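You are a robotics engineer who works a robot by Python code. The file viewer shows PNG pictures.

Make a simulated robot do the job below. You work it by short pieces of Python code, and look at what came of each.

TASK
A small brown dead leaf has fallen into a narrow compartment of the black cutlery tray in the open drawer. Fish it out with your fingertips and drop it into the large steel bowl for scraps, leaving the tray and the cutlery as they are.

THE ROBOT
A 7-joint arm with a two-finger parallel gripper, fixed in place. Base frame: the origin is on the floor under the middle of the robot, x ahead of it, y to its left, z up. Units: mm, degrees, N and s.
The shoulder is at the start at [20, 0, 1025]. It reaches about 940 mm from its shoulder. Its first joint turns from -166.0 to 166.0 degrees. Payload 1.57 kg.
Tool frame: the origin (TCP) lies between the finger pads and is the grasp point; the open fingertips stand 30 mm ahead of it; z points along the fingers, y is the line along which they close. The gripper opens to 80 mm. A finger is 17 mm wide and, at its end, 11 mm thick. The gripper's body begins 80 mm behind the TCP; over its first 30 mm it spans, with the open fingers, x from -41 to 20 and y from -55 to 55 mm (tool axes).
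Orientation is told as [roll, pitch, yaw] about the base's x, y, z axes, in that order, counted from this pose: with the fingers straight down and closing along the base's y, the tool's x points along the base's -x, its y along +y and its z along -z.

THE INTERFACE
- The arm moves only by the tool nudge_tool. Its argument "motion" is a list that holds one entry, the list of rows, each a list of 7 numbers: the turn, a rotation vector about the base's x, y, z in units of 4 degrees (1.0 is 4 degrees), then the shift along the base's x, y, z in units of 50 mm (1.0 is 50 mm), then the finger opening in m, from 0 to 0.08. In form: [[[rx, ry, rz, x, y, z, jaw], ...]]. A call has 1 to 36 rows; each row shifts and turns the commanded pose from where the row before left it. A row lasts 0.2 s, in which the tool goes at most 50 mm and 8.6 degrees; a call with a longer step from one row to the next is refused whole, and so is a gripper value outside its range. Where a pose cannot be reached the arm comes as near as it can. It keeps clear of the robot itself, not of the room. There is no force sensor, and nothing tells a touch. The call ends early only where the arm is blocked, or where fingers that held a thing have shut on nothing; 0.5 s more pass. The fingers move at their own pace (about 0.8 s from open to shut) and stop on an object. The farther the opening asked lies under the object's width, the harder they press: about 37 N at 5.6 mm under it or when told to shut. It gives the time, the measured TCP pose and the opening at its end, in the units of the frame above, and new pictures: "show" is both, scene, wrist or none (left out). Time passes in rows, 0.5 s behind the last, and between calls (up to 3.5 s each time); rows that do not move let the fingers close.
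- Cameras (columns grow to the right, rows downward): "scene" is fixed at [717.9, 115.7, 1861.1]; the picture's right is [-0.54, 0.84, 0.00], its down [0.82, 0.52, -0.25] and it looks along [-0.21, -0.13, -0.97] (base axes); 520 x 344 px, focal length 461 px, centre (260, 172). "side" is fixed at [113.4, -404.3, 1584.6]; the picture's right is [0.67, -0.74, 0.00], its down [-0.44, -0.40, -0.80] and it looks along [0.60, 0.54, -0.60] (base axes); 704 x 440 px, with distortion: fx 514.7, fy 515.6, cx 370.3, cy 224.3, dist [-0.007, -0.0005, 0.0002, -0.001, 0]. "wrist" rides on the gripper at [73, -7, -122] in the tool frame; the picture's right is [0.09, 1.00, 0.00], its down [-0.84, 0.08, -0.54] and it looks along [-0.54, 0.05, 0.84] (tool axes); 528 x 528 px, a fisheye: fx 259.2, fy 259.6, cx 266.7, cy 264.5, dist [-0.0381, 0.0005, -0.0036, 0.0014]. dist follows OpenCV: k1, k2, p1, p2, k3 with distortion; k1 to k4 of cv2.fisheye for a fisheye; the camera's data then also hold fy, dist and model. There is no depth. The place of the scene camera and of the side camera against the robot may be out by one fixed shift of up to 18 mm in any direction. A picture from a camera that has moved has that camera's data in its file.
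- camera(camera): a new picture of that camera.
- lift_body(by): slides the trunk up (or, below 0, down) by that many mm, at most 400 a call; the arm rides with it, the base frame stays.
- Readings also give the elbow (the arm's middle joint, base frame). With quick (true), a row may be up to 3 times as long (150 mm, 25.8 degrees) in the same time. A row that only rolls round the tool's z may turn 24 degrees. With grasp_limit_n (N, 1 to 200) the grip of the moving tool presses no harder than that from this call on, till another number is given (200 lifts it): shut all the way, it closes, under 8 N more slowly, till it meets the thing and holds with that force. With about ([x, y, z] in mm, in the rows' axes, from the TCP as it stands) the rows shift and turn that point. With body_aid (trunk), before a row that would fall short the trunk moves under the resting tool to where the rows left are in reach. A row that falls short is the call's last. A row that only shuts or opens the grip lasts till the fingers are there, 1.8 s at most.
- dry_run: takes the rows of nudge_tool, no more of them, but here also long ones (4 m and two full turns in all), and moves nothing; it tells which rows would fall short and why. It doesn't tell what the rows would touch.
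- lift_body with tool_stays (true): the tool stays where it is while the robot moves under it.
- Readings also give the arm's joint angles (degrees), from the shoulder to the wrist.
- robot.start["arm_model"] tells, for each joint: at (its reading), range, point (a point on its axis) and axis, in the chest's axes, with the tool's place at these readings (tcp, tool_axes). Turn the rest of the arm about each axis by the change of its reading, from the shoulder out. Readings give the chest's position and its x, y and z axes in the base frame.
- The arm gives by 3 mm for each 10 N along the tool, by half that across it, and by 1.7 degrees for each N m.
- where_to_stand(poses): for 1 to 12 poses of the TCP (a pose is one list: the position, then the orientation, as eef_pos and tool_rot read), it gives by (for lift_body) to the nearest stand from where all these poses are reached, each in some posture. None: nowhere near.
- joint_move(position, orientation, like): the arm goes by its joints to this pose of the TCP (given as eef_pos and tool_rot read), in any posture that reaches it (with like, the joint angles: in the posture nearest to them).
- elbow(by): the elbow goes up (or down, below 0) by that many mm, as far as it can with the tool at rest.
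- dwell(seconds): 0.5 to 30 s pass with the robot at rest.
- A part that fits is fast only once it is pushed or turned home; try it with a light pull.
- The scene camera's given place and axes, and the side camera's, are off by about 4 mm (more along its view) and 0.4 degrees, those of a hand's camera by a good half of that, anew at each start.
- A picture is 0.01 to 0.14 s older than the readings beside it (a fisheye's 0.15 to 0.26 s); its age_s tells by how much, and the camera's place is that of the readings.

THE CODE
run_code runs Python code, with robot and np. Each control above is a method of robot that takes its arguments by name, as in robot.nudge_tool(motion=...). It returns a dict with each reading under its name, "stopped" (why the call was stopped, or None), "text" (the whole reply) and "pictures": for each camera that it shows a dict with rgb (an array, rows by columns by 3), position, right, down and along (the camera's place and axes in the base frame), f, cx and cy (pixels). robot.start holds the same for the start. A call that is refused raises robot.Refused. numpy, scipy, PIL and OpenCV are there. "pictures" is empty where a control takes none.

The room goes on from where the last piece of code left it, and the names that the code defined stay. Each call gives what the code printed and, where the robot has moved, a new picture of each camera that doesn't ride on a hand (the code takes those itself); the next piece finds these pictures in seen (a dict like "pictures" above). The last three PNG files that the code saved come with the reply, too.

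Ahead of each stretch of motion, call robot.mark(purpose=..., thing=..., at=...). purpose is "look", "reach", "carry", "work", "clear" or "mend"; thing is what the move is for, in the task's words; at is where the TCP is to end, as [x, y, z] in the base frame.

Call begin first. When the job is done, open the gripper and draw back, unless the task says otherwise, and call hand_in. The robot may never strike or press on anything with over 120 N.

Request:
begin()

```text
The code runs in /workdir/runs/start0.
time: 0.0
eef_pos: [390.6, 258.1, 1252.1]
tool_rot: [0.0, 0.0, 0.0]
finger_gap: 79.8
joint angles: [-47.4, 13.7, -17.0, 64.3, 4.0, 102.5, 31.8]
elbow: [108.2, 78.7, 1366.1]
trunk travel left (down, up): [-40.0, 75.0]
chest position: [0.5, 0.7, 1024.4]
chest axes: [[1.0, 0.0, 0.0], [0.0, 1.0, 0.0], [0.0, 0.0, 1.0]]
at 0 s; pictures: scene, side
```

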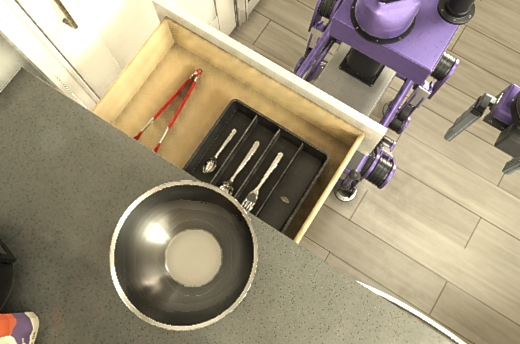

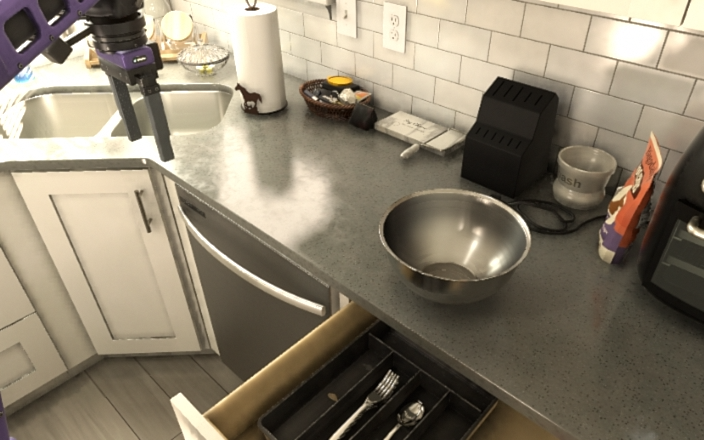

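```python
from PIL import Image
import cv2
s=robot.start
print(s.keys())
for k,v in s.items():
    if k!='pictures': print(k,v)
for n,p in s['pictures'].items():
    print(n,{k:v for k,v in p.items() if k!='rgb'})
def crop(p,box,scale,name):
    im=Image.fromarray(p['rgb']).crop(box)
    im=im.resize((im.width*scale,im.height*scale),Image.BICUBIC); im.save(name)
crop(s['pictures']['scene'],(170,80,370,260),5,'a.png')
crop(s['pictures']['side'],(240,290,520,440),4,'b.png')
w=robot.camera(camera='wrist')
print({k:v for k,v in w['pictures']['wrist'].items() if k!='rgb'})
crop(w['pictures']['wrist'],(0,0,528,528),2,'c.png')
```

```text
dict_keys(['stopped', 'text', 'time', 'eef_pos', 'tool_rot', 'finger_gap', 'joint angles', 'elbow', 'trunk travel left (down, up)', 'chest position', 'chest axes', 'pictures', 'arm_model'])
stopped None
text time: 0.0
eef_pos: [390.6, 258.1, 1252.1]
tool_rot: [0.0, 0.0, 0.0]
finger_gap: 79.8
joint angles: [-47.4, 13.7, -17.0, 64.3, 4.0, 102.5, 31.8]
elbow: [108.2, 78.7, 1366.1]
trunk travel left (down, up): [-40.0, 75.0]
chest position: [0.5, 0.7, 1024.4]
chest axes: [[1.0, 0.0, 0.0], [0.0, 1.0, 0.0], [0.0, 0.0, 1.0]]
time 0.0
eef_pos [390.6, 258.1, 1252.1]
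tool_rot [0.0, 0.0, 0.0]
finger_gap 79.8
joint angles [-47.4, 13.7, -17.0, 64.3, 4.0, 102.5, 31.8]
elbow [108.2, 78.7, 1366.1]
trunk travel left (down, up) [-40.0, 75.0]
chest position [0.5, 0.7, 1024.4]
chest axes [[1.0, 0.0, 0.0], [0.0, 1.0, 0.0], [0.0, 0.0, 1.0]]
arm_model {'at': [-47.43, 13.71, -16.95, 64.33, 4.04, 102.48, 31.77], 'range': [[-164.0, 164.0], [-84.0, 118.0], [-147.0, 147.0], [2.0, 147.0], [-164.0, 164.0], [-115.0, 115.0], [-172.0, 172.0]], 'point': [[20.0, 0.0, -150.0], [20.0, 0.0, 0.0], [37.3, 18.9, 104.9], [108.1, 80.4, 341.6], [193.1, 136.1, 400.9], [390.5, 258.6, 452.4], [390.5, 258.6, 382.4]], 'axis': [[0.0, 0.0, -1.0], [-0.7365, 0.6765, 0.0], [0.1603, 0.1746, 0.9715], [-0.5128, 0.8557, -0.0691], [0.8296, 0.5147, 0.2164], [-0.5271, 0.8498, -0.0004], [0.0006, -0.0001, -1.0]], 'slides': [False, False, False, False, False, False, False], 'tcp': [390.6, 258.5, 227.4], 'tool_axes': [[-1.0, -0.0007, -0.0006], [-0.0007, 1.0, -0.0001], [0.0006, -0.0001, -1.0]]}
scene {'position': array([ 717.9,  115.7, 1861.1]), 'right': array([-0.5404,  0.8414,  0.    ]), 'down': array([ 0.8151,  0.5236, -0.2478]), 'along': array([-0.2085, -0.1339, -0.9688]), 'f': 460.8, 'cx': 260.0, 'cy': 172.0, 'age_s': 0.103}
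wrist {'position': array([ 318.1,  252. , 1374.5]), 'right': array([-9.310e-02,  9.957e-01,  5.000e-04]), 'down': array([0.8365, 0.078 , 0.5423]), 'along': array([ 0.5399,  0.0509, -0.8402]), 'f': 259.2, 'cx': 266.7, 'cy': 264.5, 'fy': 259.6, 'dist': array([-0.0381,  0.0005, -0.0036,  0.0014]), 'model': 'fisheye', 'age_s': 0.221}
side {'position': array([ 113.4, -404.3, 1584.6]), 'right': array([ 0.67  , -0.7423,  0.    ]), 'down': array([-0.4425, -0.3994, -0.8029]), 'along': array([ 0.596 ,  0.538 , -0.5961]), 'f': 514.7, 'cx': 370.3, 'cy': 224.3, 'fy': 515.6, 'dist': array([-0.007 , -0.0005,  0.0002, -0.001 ,  0.    ]), 'model': 'radial', 'age_s': 0.114}
{'position': array([ 318.1,  252. , 1374.5]), 'right': array([-9.310e-02,  9.957e-01,  5.000e-04]), 'down': array([0.8365, 0.078 , 0.5423]), 'along': array([ 0.5399,  0.0509, -0.8402]), 'f': 259.2, 'cx': 266.7, 'cy': 264.5, 'fy': 259.6, 'dist': array([-0.0381,  0.0005, -0.0036,  0.0014]), 'model': 'fisheye', 'age_s': 0.221}
at 0 s; pictures: a.png, b.png, c.png
```

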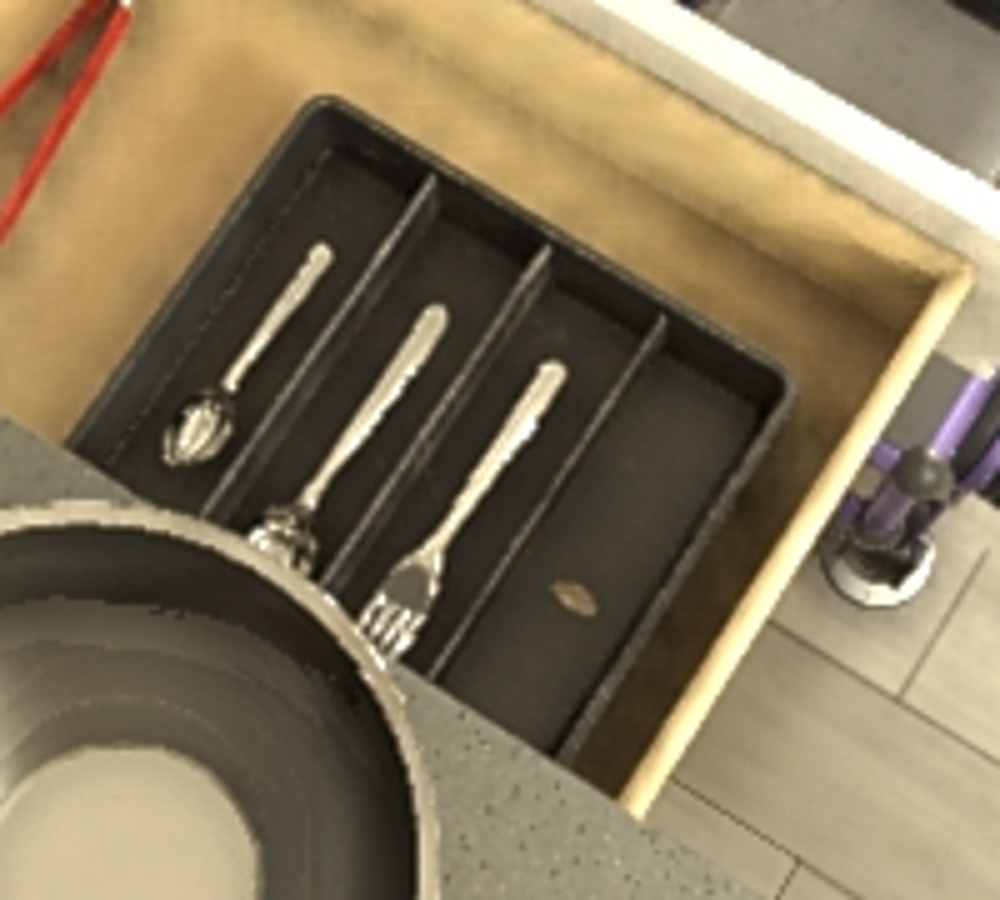

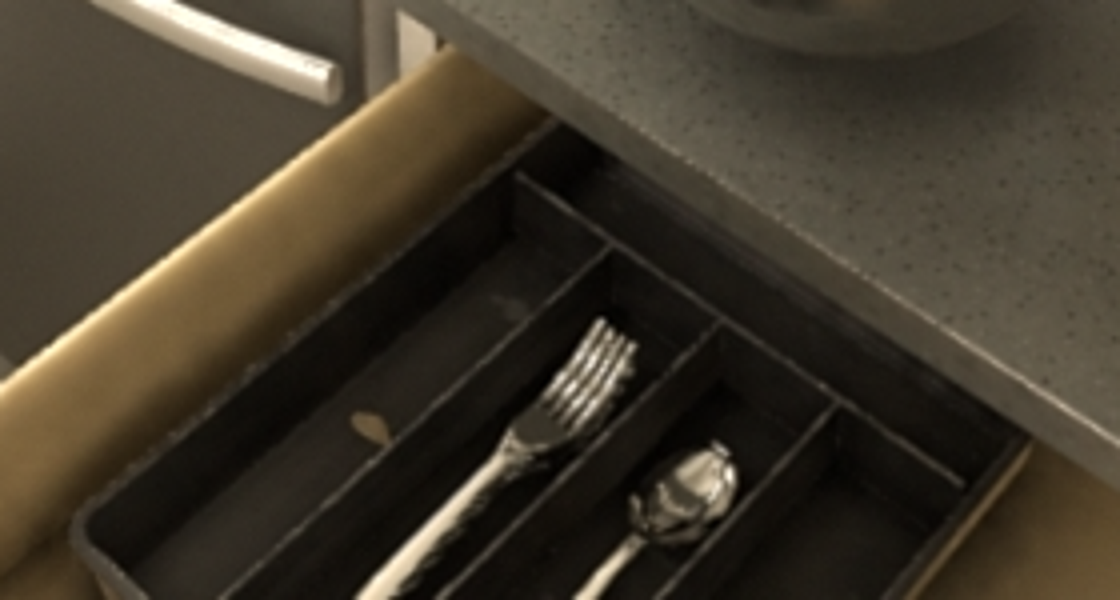

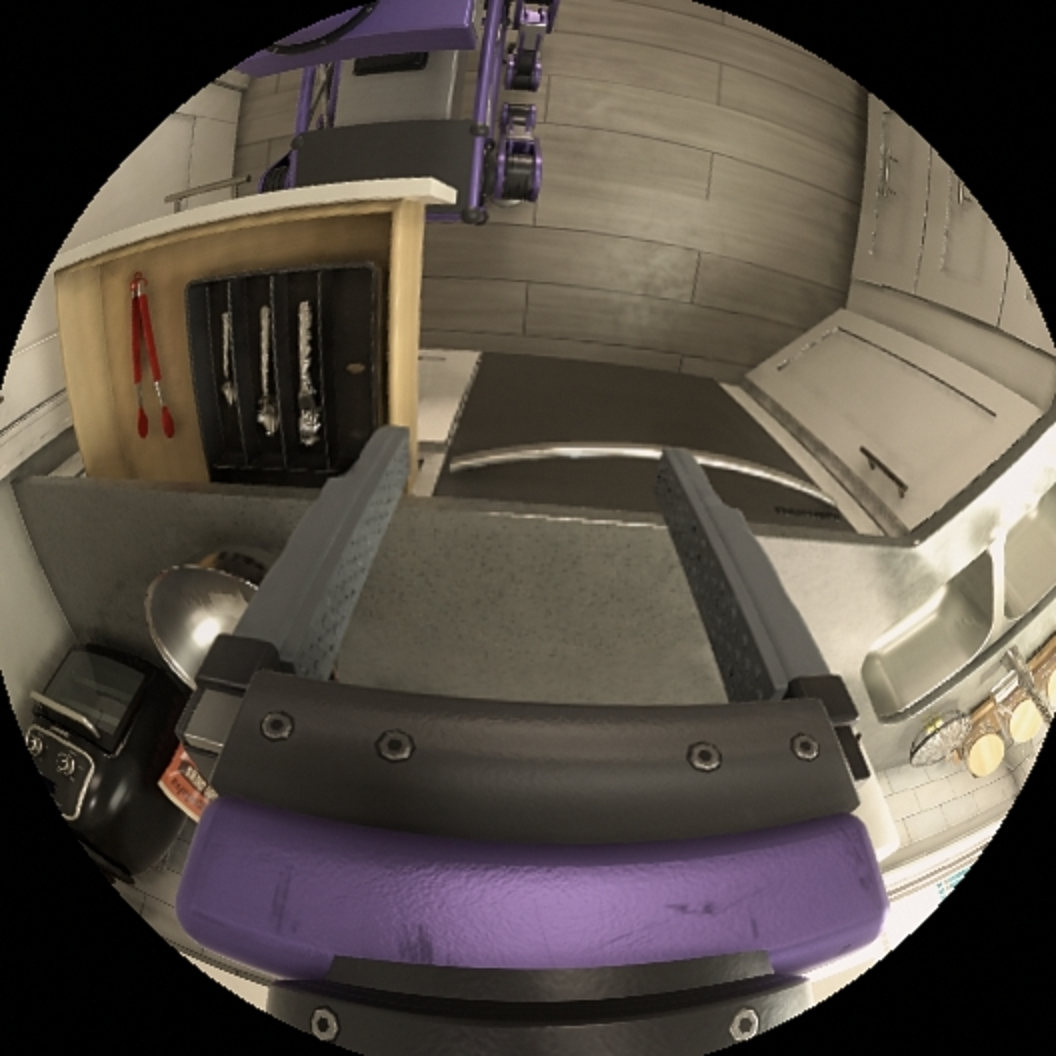

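```python
def ray(p,uv):
    uv=np.array(uv,float).reshape(-1,1,2)
    K=np.array([[p['f'],0,p['cx']],[0,p.get('fy',p['f']),p['cy']],[0,0,1]])
    if p.get('model')=='fisheye': n=cv2.fisheye.undistortPoints(uv,K,np.array(p['dist'],float))
    elif 'dist' in p: n=cv2.undistortPoints(uv,K,np.array(p['dist'],float))
    else: n=cv2.undistortPoints(uv,K,None)
    n=n.reshape(2)
    d=p['right']*n[0]+p['down']*n[1]+p['along']
    return np.array(p['position'],float),d/np.linalg.norm(d)
def proj(p,X):
    X=np.array(X,float).reshape(-1,3)-p['position']
    c=np.stack([X@p['right'],X@p['down'],X@p['along']],1)
    K=np.array([[p['f'],0,p['cx']],[0,p.get('fy',p['f']),p['cy']],[0,0,1]])
    if p.get('model')=='fisheye': u,_=cv2.fisheye.projectPoints(c.reshape(-1,1,3),np.zeros(3),np.zeros(3),K,np.array(p['dist'],float))
    else: u,_=cv2.projectPoints(c.reshape(-1,1,3),np.zeros(3),np.zeros(3),K,np.array(p.get('dist',np.zeros(5)),float))
    return u.reshape(-1,2)
def tri(obs):
    A=np.zeros((3,3));b=np.zeros(3);R=[]
    for p,uv in obs:
        o,d=ray(p,uv);M=np.eye(3)-np.outer(d,d);A+=M;b+=M@o;R.append((o,M))
    X=np.linalg.solve(A,b)
    return X.round(1),[round(float(np.linalg.norm(M@(X-o))),1) for o,M in R]
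def onz(p,uv,z):
    o,d=ray(p,uv);return (o+d*(z-o[2])/d[2]).round(1)
sc=s['pictures']['scene'];sd=s['pictures']['side'];w0=w['pictures']['wrist']
A=lambda x,y:(170+(x+.5)/5-.5,80+(y+.5)/5-.5)
B=lambda x,y:(240+(x+.5)/4-.5,290+(y+.5)/4-.5)
C=lambda x,y:((x+.5)/2-.5,(y+.5)/2-.5)
print('leaf',tri([(sc,A(574,598)),(sd,B(371,428))]),tri([(sc,A(574,598)),(sd,B(371,428)),(w0,C(355,368))]),tri([(sc,A(574,598)),(w0,C(355,368))]),tri([(sd,B(371,428)),(w0,C(355,368))]))
print('tray corner',tri([(sc,A(790,372)),(sd,B(78,528))]),tri([(sc,A(790,372)),(sd,B(78,528)),(w0,C(376,264))]))
print('forkneck',tri([(sc,A(432,555)),(sd,B(507,452))]))
print('drawer front top corner',tri([(sc,(386,129)),(sd,(180,394)),(w0,C(456,190))]))
for z in (770,790,810):
    print(z,[onz(sc,A(*q),z) for q in [(790,372),(565,760),(663,318),(432,678),(547,245),(325,98)]])
crop(sd,(150,280,520,440),3,'a.png')
crop(w0,(70,70,250,270),5,'b.png')
```

```text
leaf (array([503.2,  47.4, 736.8]), [2.0, 2.0]) (array([500.4,  42.8, 744.2]), [7.1, 1.0, 6.7]) (array([500. ,  43.6, 746.3]), [6.8, 6.8]) (array([496.8,  38.5, 750.6]), [1.1, 1.1])
tray corner (array([361.2,  79.6, 785.8]), [2.1, 2.1]) (array([359.7,  78.3, 787.3]), [2.8, 2.7, 3.0])
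forkneck (array([526.3, -20.4, 758.9]), [1.2, 1.2])
drawer front top corner (array([274.8, 167.7, 870.5]), [9.2, 9.1, 7.9])
770 [array([354.3,  80.5, 770. ]), array([576.6,  88.5, 770. ]), array([364.3,  13.2, 770. ]), array([577.8,  14.4, 770. ]), array([363. , -55.7, 770. ]), array([ 357., -193.,  770.])]
790 [array([361. ,  81.2, 790. ]), array([579.2,  89. , 790. ]), array([370.8,  15.1, 790. ]), array([580.4,  16.2, 790. ]), array([369.5, -52.6, 790. ]), array([ 363.6, -187.3,  790. ])]
810 [array([367.6,  81.8, 810. ]), array([581.8,  89.5, 810. ]), array([377.3,  16.9, 810. ]), array([582.9,  18.1, 810. ]), array([376. , -49.4, 810. ]), array([ 370.2, -181.7,  810. ])]
at 0 s; pictures: a.png, b.png
```

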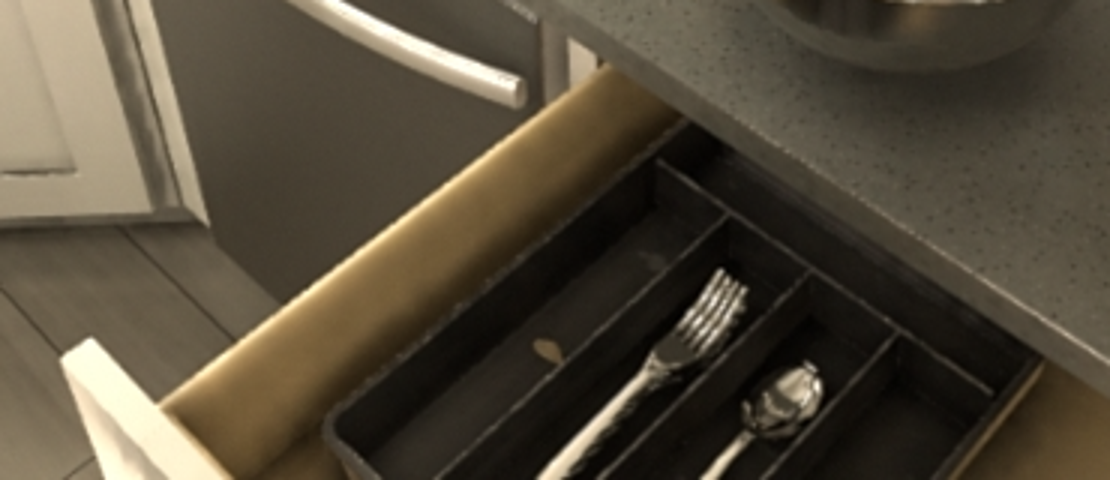

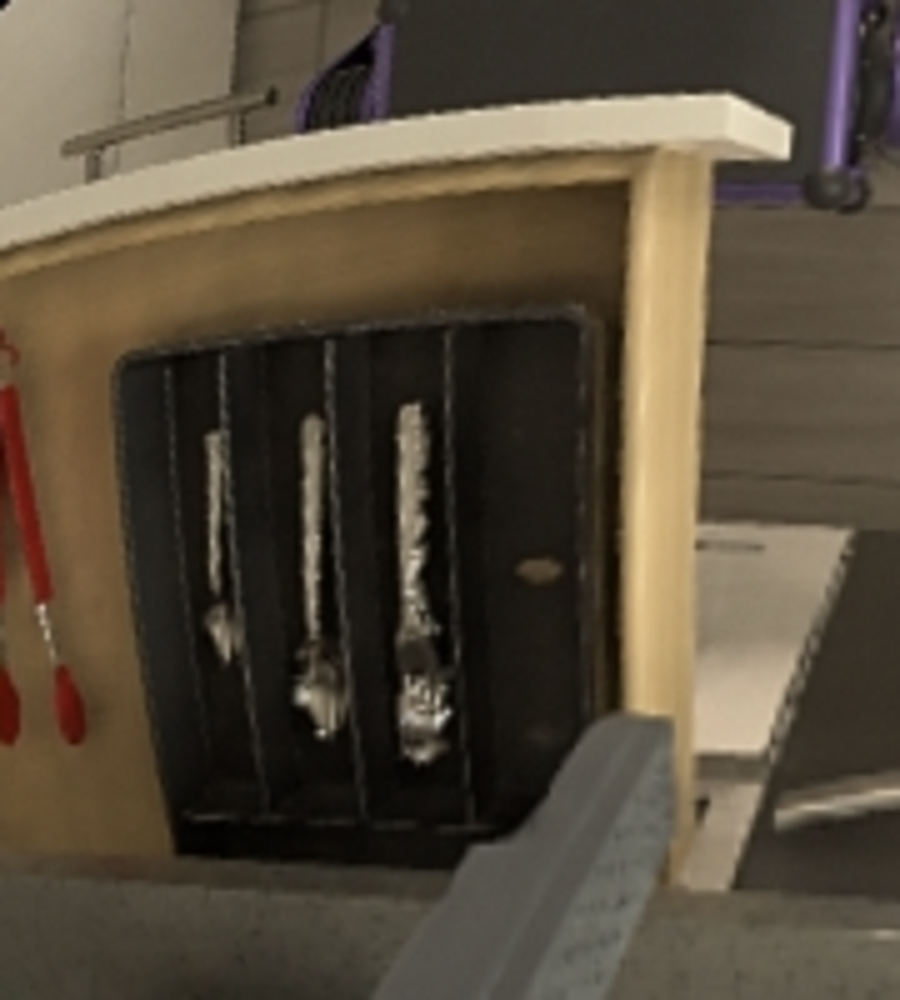

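```python
from PIL import ImageDraw
def overlay(p,box,scale,name,pts=(),gamma=1.0):
    rgb=(255*(p['rgb']/255.)**gamma).astype(np.uint8)
    im=Image.fromarray(rgb).crop(box)
    im=im.resize((im.width*scale,im.height*scale),Image.BICUBIC)
    d=ImageDraw.Draw(im)
    if len(pts):
        for u,v in proj(p,pts):
            x=(u-box[0]+.5)*scale;y=(v-box[1]+.5)*scale
            d.ellipse([x-2,y-2,x+2,y+2],fill=(0,255,0))
    im.save(name)
T=np.array(s['eef_pos'])
tips=[T+[dx,dy,-30] for dx in(-8.5,8.5) for dy in (-51,-40,40,51)]
overlay(sc,(430,80,520,190),8,'a.png',tips)
overlay(sd,(90,30,210,180),6,'b.png',tips)
overlay(w0,(150,180,400,300),4,'c.png',tips)
from scipy.optimize import least_squares
rim_sc=[(110,255),(184,181),(257,257),(186,329),(131,203),(237,203),(236,308),(133,308)]
rim_sd=[(379,230),(447,189),(531,240),(465,282)]
def res(q):
    r=[]
    for p,L in((sc,rim_sc),(sd,rim_sd)):
        for uv in L:
            o,d=ray(p,uv);X=o+d*(q[2]-o[2])/d[2];r.append(np.hypot(*(X[:2]-q[:2]))-q[3])
    return r
r=least_squares(res,[750,-50,1020,140]);print(r.x,np.round(r.fun,1))
for z in (890,905,920,935):
    print(z,onz(sc,(298,244),z),onz(sc,(95,112),z),onz(sd,B(690,160),z),onz(sd,B(1030,388),z),onz(w0,C(500,500),z),onz(w0,C(200,482),z))
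for z in (820,840,860):
    print(z,onz(sc,A(960,275),z),onz(sc,A(632,808),z),onz(sd,B(0,385),z),onz(sd,B(445,50),z),onz(w0,C(397,300),z))
```

```text
[ 736.80343012  -32.70503652 1043.93416805  129.44714312] [-2.  -1.6  0.7 -0.9  1.  -1.5  3.8 -5.2 -2.7  2.1  4.1  2.1]
890 [596.7 132.4 890. ] [ 592.3 -406.2  890. ] [625.2 -42.5 890. ] [ 622.1 -217.2  890. ] [595.3 241.5 890. ] [ 598.1 -138.5  890. ]
905 [598.6 132.1 905. ] [ 594.2 -398.2  905. ] [614.1 -50.3 905. ] [ 611.1 -221.2  905. ] [586.7 241.8 905. ] [ 589.4 -126.4  905. ]
920 [600.5 131.9 920. ] [ 596.2 -390.1  920. ] [603.1 -58.1 920. ] [ 600.1 -225.3  920. ] [578.1 242.2 920. ] [ 580.7 -114.3  920. ]
935 [602.4 131.6 935. ] [ 598.1 -382.1  935. ] [592.  -65.9 935. ] [ 589.1 -229.3  935. ] [569.5 242.5 935. ] [ 572.1 -102.3  935. ]
820 [285.7 125.7 820. ] [585.1 126.5 820. ] [372.4 137.9 820. ] [650.6 134.8 820. ] [396.1 111.7 820. ]
840 [294.  125.5 840. ] [587.7 126.3 840. ] [365.6 123.7 840. ] [636.5 120.7 840. ] [393.3 116.8 840. ]
860 [302.3 125.3 860. ] [590.2 126.1 860. ] [358.9 109.5 860. ] [622.5 106.6 860. ] [390.5 121.9 860. ]
at 0 s; pictures: a.png, b.png, c.png
```

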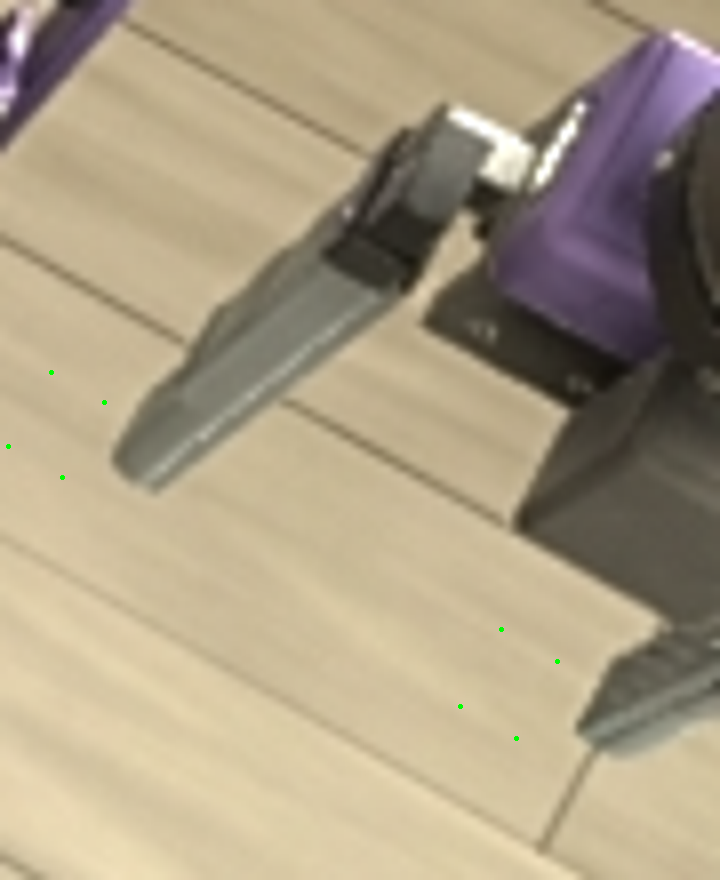

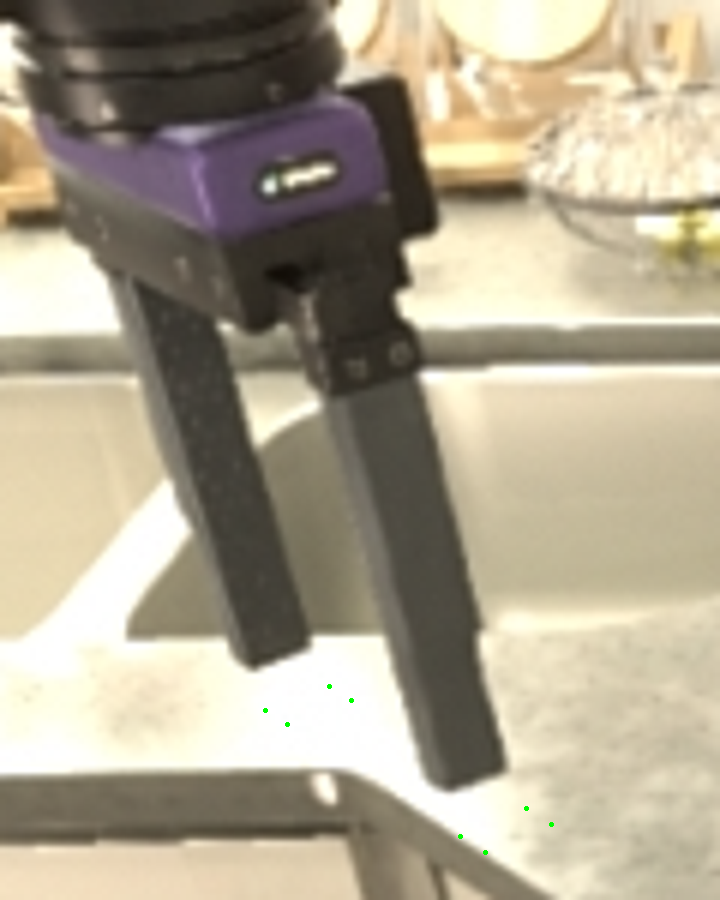

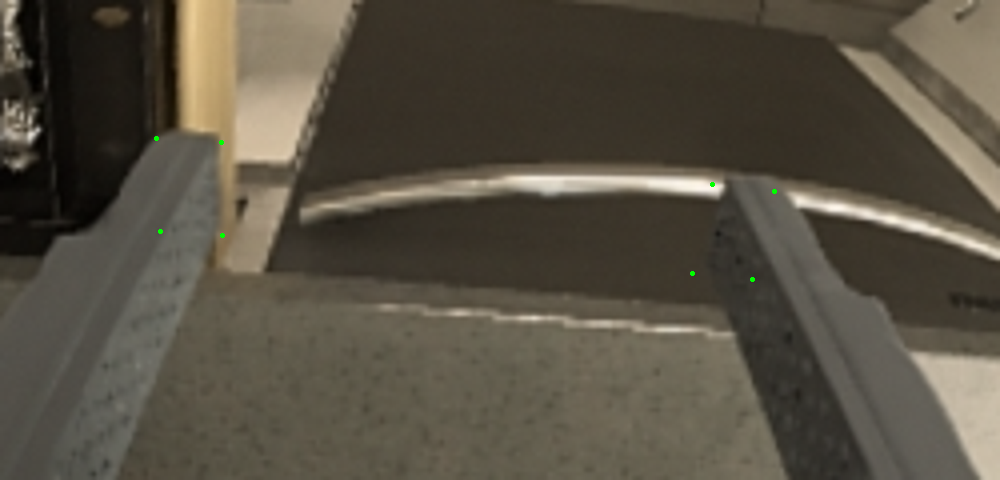

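```python
from scipy.spatial.transform import Rotation as Rot
def px(box,scale): return lambda x,y:(box[0]+(x+.5)/scale-.5,box[1]+(y+.5)/scale-.5)
a=px((430,80),8);b=px((90,30),6)
print(tri([(sc,a(112,466)),(sd,b(507,770))]),T+[7,-49,-30])
print(tri([(sc,a(578,732)),(sd,b(312,650))]),T+[7,40,-30])
cmd={'p':np.array(s['eef_pos']),'R':Rot.identity(),'j':0.08}
def plan(p,rpy,jaw,n=None,vmax=40,wmax=7.5,start=None):
    st=start or cmd
    p=np.array(p,float);R=Rot.from_euler('xyz',rpy,degrees=True)
    dp=p-st['p'];rv=np.degrees((R*st['R'].inv()).as_rotvec())
    def prof(n):
        wgt=np.ones(n)
        if n>=4: wgt[0]=wgt[-1]=0.5
        return wgt/wgt.sum()
    if n is None:
        n=1
        while prof(n).max()*np.linalg.norm(dp)>vmax or prof(n).max()*np.linalg.norm(rv)>wmax:n+=1
    wg=prof(n);c=np.cumsum(wg)
    rows=[[*(rv*k/4),*(dp*k/50),float(np.clip(st['j']+(jaw-st['j'])*cc,0,0.08))] for k,cc in zip(wg,c)]
    return [[float(x) for x in r] for r in rows],{'p':p,'R':R,'j':jaw}
r1,e1=plan([495,38,930],[0,0,91],0.035)
r2,e2=plan([497,38,765],[0,0,91],0.035,start=e1)
print(len(r1),len(r2))
print(robot.dry_run(motion=[r1+r2])['text'])
print(robot.where_to_stand(poses=[[497,38,765,0,0,91],[735,-40,1000,0,0,91],[735,-40,1120,0,0,91]])['text'])
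```

```text
(array([ 398.1,  222.6, 1231.4]), [1.1, 1.1]) [ 397.6  209.1 1222.1]
(array([ 398.2,  314.1, 1231.2]), [1.5, 1.5]) [ 397.6  298.1 1222.1]
14 6
every row is in reach
by: None
at 0 s; pictures: scene, side
```

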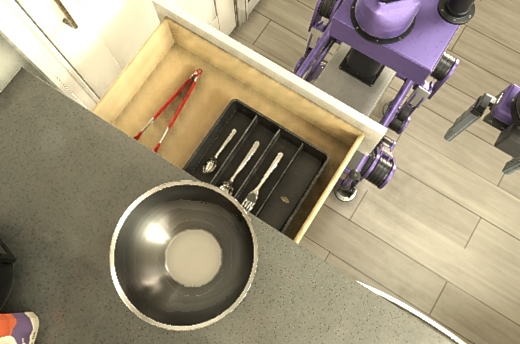

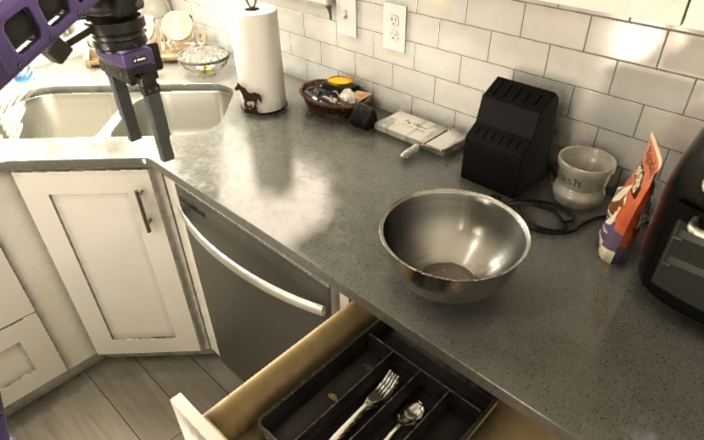

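```python
for P in [[497,38,765,0,0,91],[735,-40,1000,0,0,91],[735,-40,1120,0,0,91],[700,-40,1060,0,0,91],[640,-20,1110,0,0,91],[730,-45,1000,0,-20,91],[730,-45,1000,0,-15,91],[700,-40,1110,0,-20,91]]:
    print(P,robot.where_to_stand(poses=[P])['text'])
```

```text
[497, 38, 765, 0, 0, 91] by: 0.0
[735, -40, 1000, 0, 0, 91] by: None
[735, -40, 1120, 0, 0, 91] by: None
[700, -40, 1060, 0, 0, 91] by: None
[640, -20, 1110, 0, 0, 91] by: None
[730, -45, 1000, 0, -20, 91] by: None
[730, -45, 1000, 0, -15, 91] by: None
[700, -40, 1110, 0, -20, 91] by: None
at 0 s; pictures: scene, side
```

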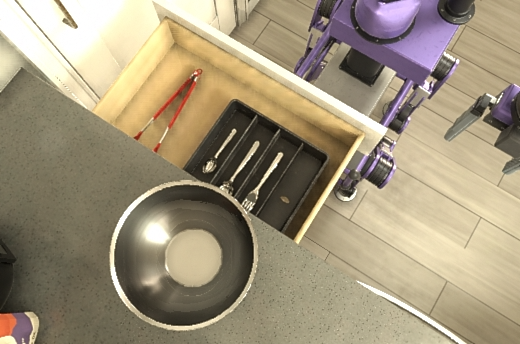

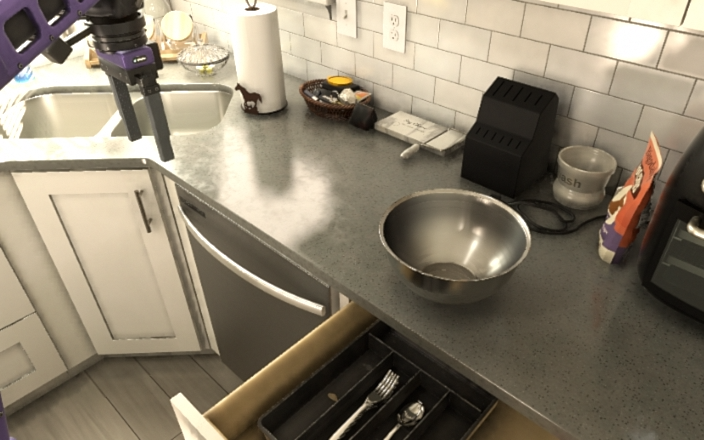

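```python
for P in [[730,-45,1000,-20,0,91],[730,-45,1000,-30,0,91],[730,-45,980,-25,0,91],[690,-40,1110,-25,0,91],[690,-40,1110,-30,0,91],[600,0,1110,-20,0,91],[510,30,1080,-5,0,91]]:
    print(P,robot.where_to_stand(poses=[P])['text'])
```

```text
[730, -45, 1000, -20, 0, 91] by: 0.0
[730, -45, 1000, -30, 0, 91] by: 0.0
[730, -45, 980, -25, 0, 91] by: 0.0
[690, -40, 1110, -25, 0, 91] by: 0.0
[690, -40, 1110, -30, 0, 91] by: 0.0
[600, 0, 1110, -20, 0, 91] by: 0.0
[510, 30, 1080, -5, 0, 91] by: 0.0
at 0 s; pictures: scene, side
```

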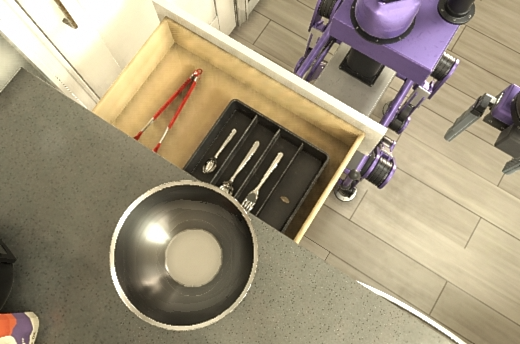

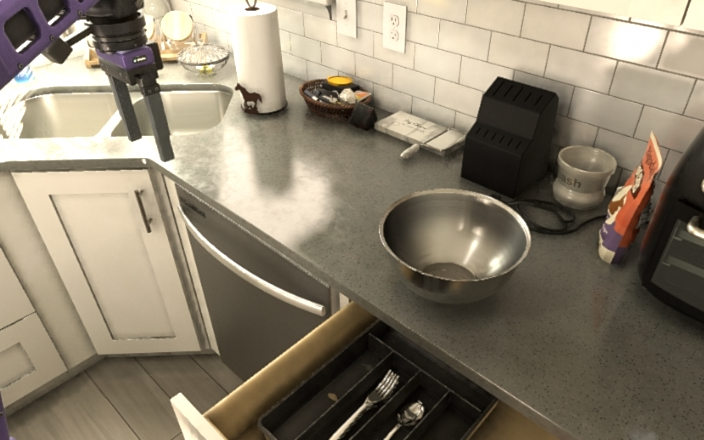

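```python
def go(rows,e,show='wrist',**kw):
    global cmd
    r=robot.nudge_tool(motion=[rows],show=show,**kw);print(r['text']);print('stopped',r['stopped'])
    cmd=e;return r
robot.mark(purpose='reach',thing='small brown dead leaf',at=[498,35,900])
r=go(*plan([498,35,900],[0,0,91],0.036))
w1=robot.camera(camera='wrist')['pictures']['wrist']
overlay(w1,(0,0,528,528),2,'a.png')
```

```text
time: 3.5
eef_pos: [497.7, 34.1, 899.3]
tool_rot: [0.1, -0.2, 90.8]
finger_gap: 35.3
joint angles: [-13.8, 27.2, -12.4, 105.0, 7.9, 48.7, -93.3]
elbow: [213.1, 38.3, 1326.9]
joints allow a turn about the tool's z of: [310.0, -130.0]
trunk travel left (down, up): [-40.0, 75.0]
chest position: [0.6, 0.8, 1024.5]
chest axes: [[1.0, 0.0, -0.0001], [0.0, 1.0, -0.0001], [0.0001, 0.0001, 1.0]]
stopped None
at 4 s; pictures: scene, side, a.png
```

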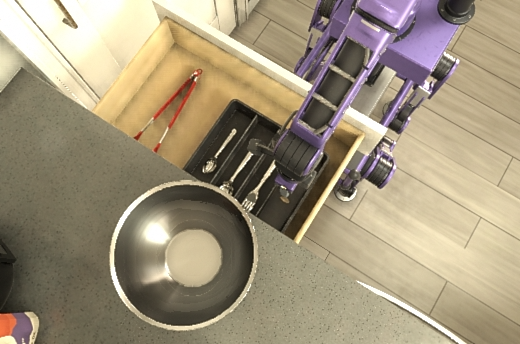

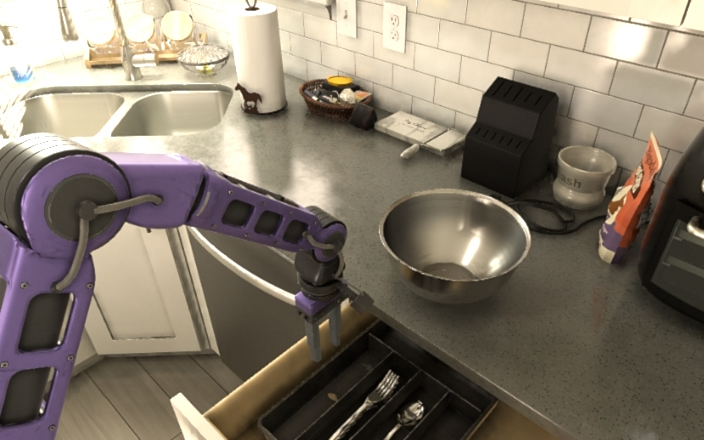

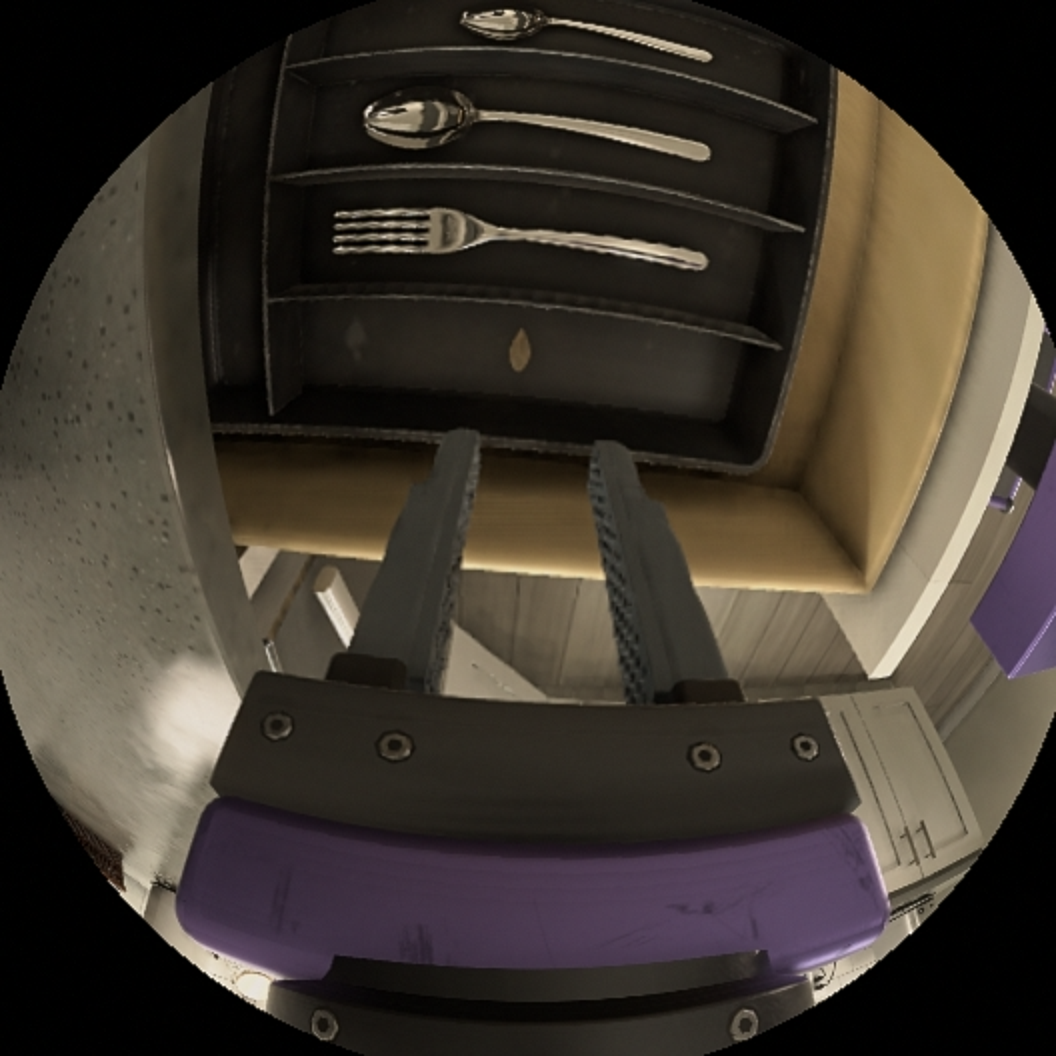

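```python
sh=np.array([-0.5,-14.5,-9])
sc2=dict(sc,position=sc['position']+sh);sd2=dict(sd,position=sd['position']+sh)
L1=C(520,350)
print(tri([(w1,L1),(w0,C(355,368))]),tri([(w1,L1),(sd2,B(371,428))]),tri([(w1,L1),(sc2,A(574,598))]),tri([(w1,L1),(w0,C(355,368)),(sd2,B(371,428)),(sc2,A(574,598))]))
for z in (725,735,745): print(z,onz(w1,L1,z),onz(w1,C(521,327),z),onz(w1,C(519,373),z),onz(w1,C(509,352),z),onz(w1,C(531,352),z))
def toolpts(r,pts):
    R=Rot.from_euler('xyz',r['tool_rot'],degrees=True).as_matrix()@np.diag([-1,1,-1.])
    return np.array(r['eef_pos'])+np.array(pts,float)@R.T
def tipsof(r):
    g=r['finger_gap']/2
    return toolpts(r,[[dx,dy,30] for dx in(-8.5,8.5) for dy in(-g-11,-g,g,g+11)])
r_1=r
overlay(w1,(200,140,330,270),8,'a.png',tipsof(r),0.7)
overlay(dict(seen['side'],position=sd2['position']),(280,280,390,420),7,'b.png',tipsof(r),0.7)
```

```text
(array([504.8,  30.2, 723.4]), [1.5, 1.5]) (array([505.5,  31.5, 725.5]), [1.2, 1.2]) (array([503.5,  32.5, 724.6]), [3.2, 3.2]) (array([503.4,  31.7, 727.3]), [3.2, 1.4, 0.6, 3.4])
725 [506.2  30.5 725. ] [507.   16.6 725. ] [505.4  44.6 725. ] [512.4  32.3 725. ] [499.7  31.1 725. ]
735 [506.1  28.1 735. ] [506.9  14.8 735. ] [505.4  41.8 735. ] [512.1  29.9 735. ] [499.9  28.7 735. ]
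745 [506.1  25.8 745. ] [506.9  12.9 745. ] [505.4  39.  745. ] [511.9  27.5 745. ] [500.1  26.3 745. ]
at 4 s; pictures: a.png, b.png
```

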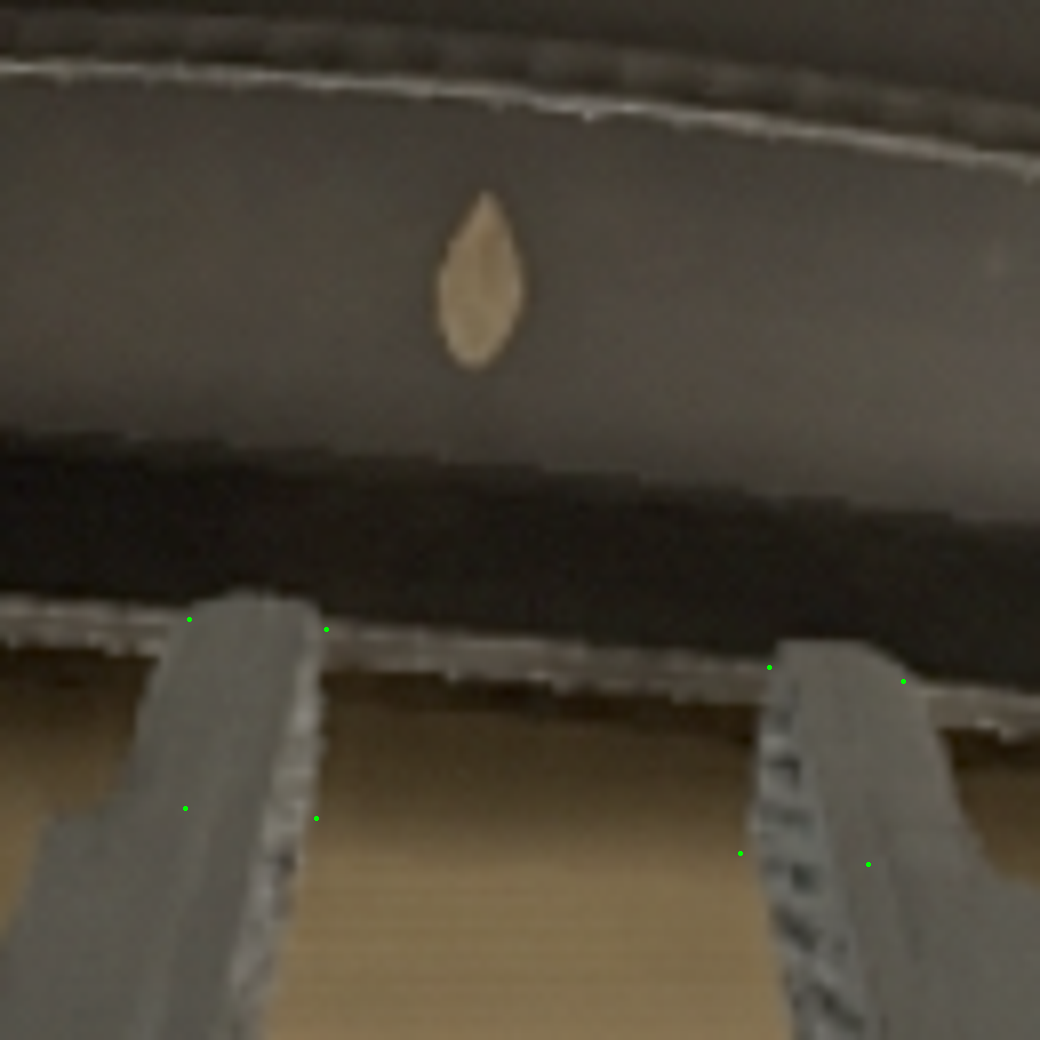

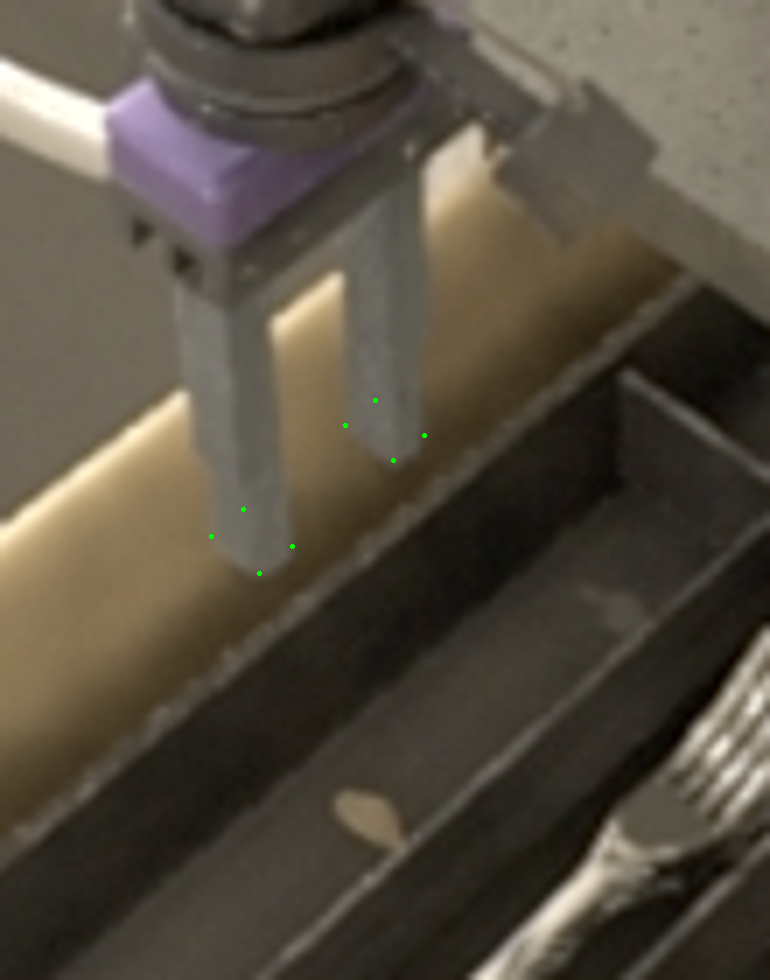

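```python
robot.mark(purpose='reach',thing='small brown dead leaf',at=[505.5,34.5,786])
r=r_2=go(*plan([505.5,34.5,786],[0,0,93],0.030,vmax=30))
w2=robot.camera(camera='wrist')['pictures']['wrist']
s2=dict(robot.camera(camera='side')['pictures']['side'],position=sd2['position'])
overlay(w2,(0,0,528,528),2,'a.png')
overlay(w2,(200,150,330,280),8,'b.png',tipsof(r),0.7)
overlay(s2,(280,290,390,430),7,'c.png',tipsof(r),0.7)
```

```text
time: 5.1
eef_pos: [506.6, 33.7, 786.1]
tool_rot: [0.1, -0.2, 93.1]
finger_gap: 29.1
joint angles: [-10.4, 40.1, -8.2, 105.3, 9.5, 35.3, -96.9]
elbow: [278.9, 40.8, 1277.4]
joints allow a turn about the tool's z of: [310.0, -130.0]
trunk travel left (down, up): [-40.0, 75.0]
chest position: [0.5, 0.7, 1024.5]
chest axes: [[1.0, 0.0, 0.0], [0.0, 1.0, 0.0], [0.0, 0.0, 1.0]]
stopped None
at 5 s; pictures: scene, side, a.png, b.png, c.png
```

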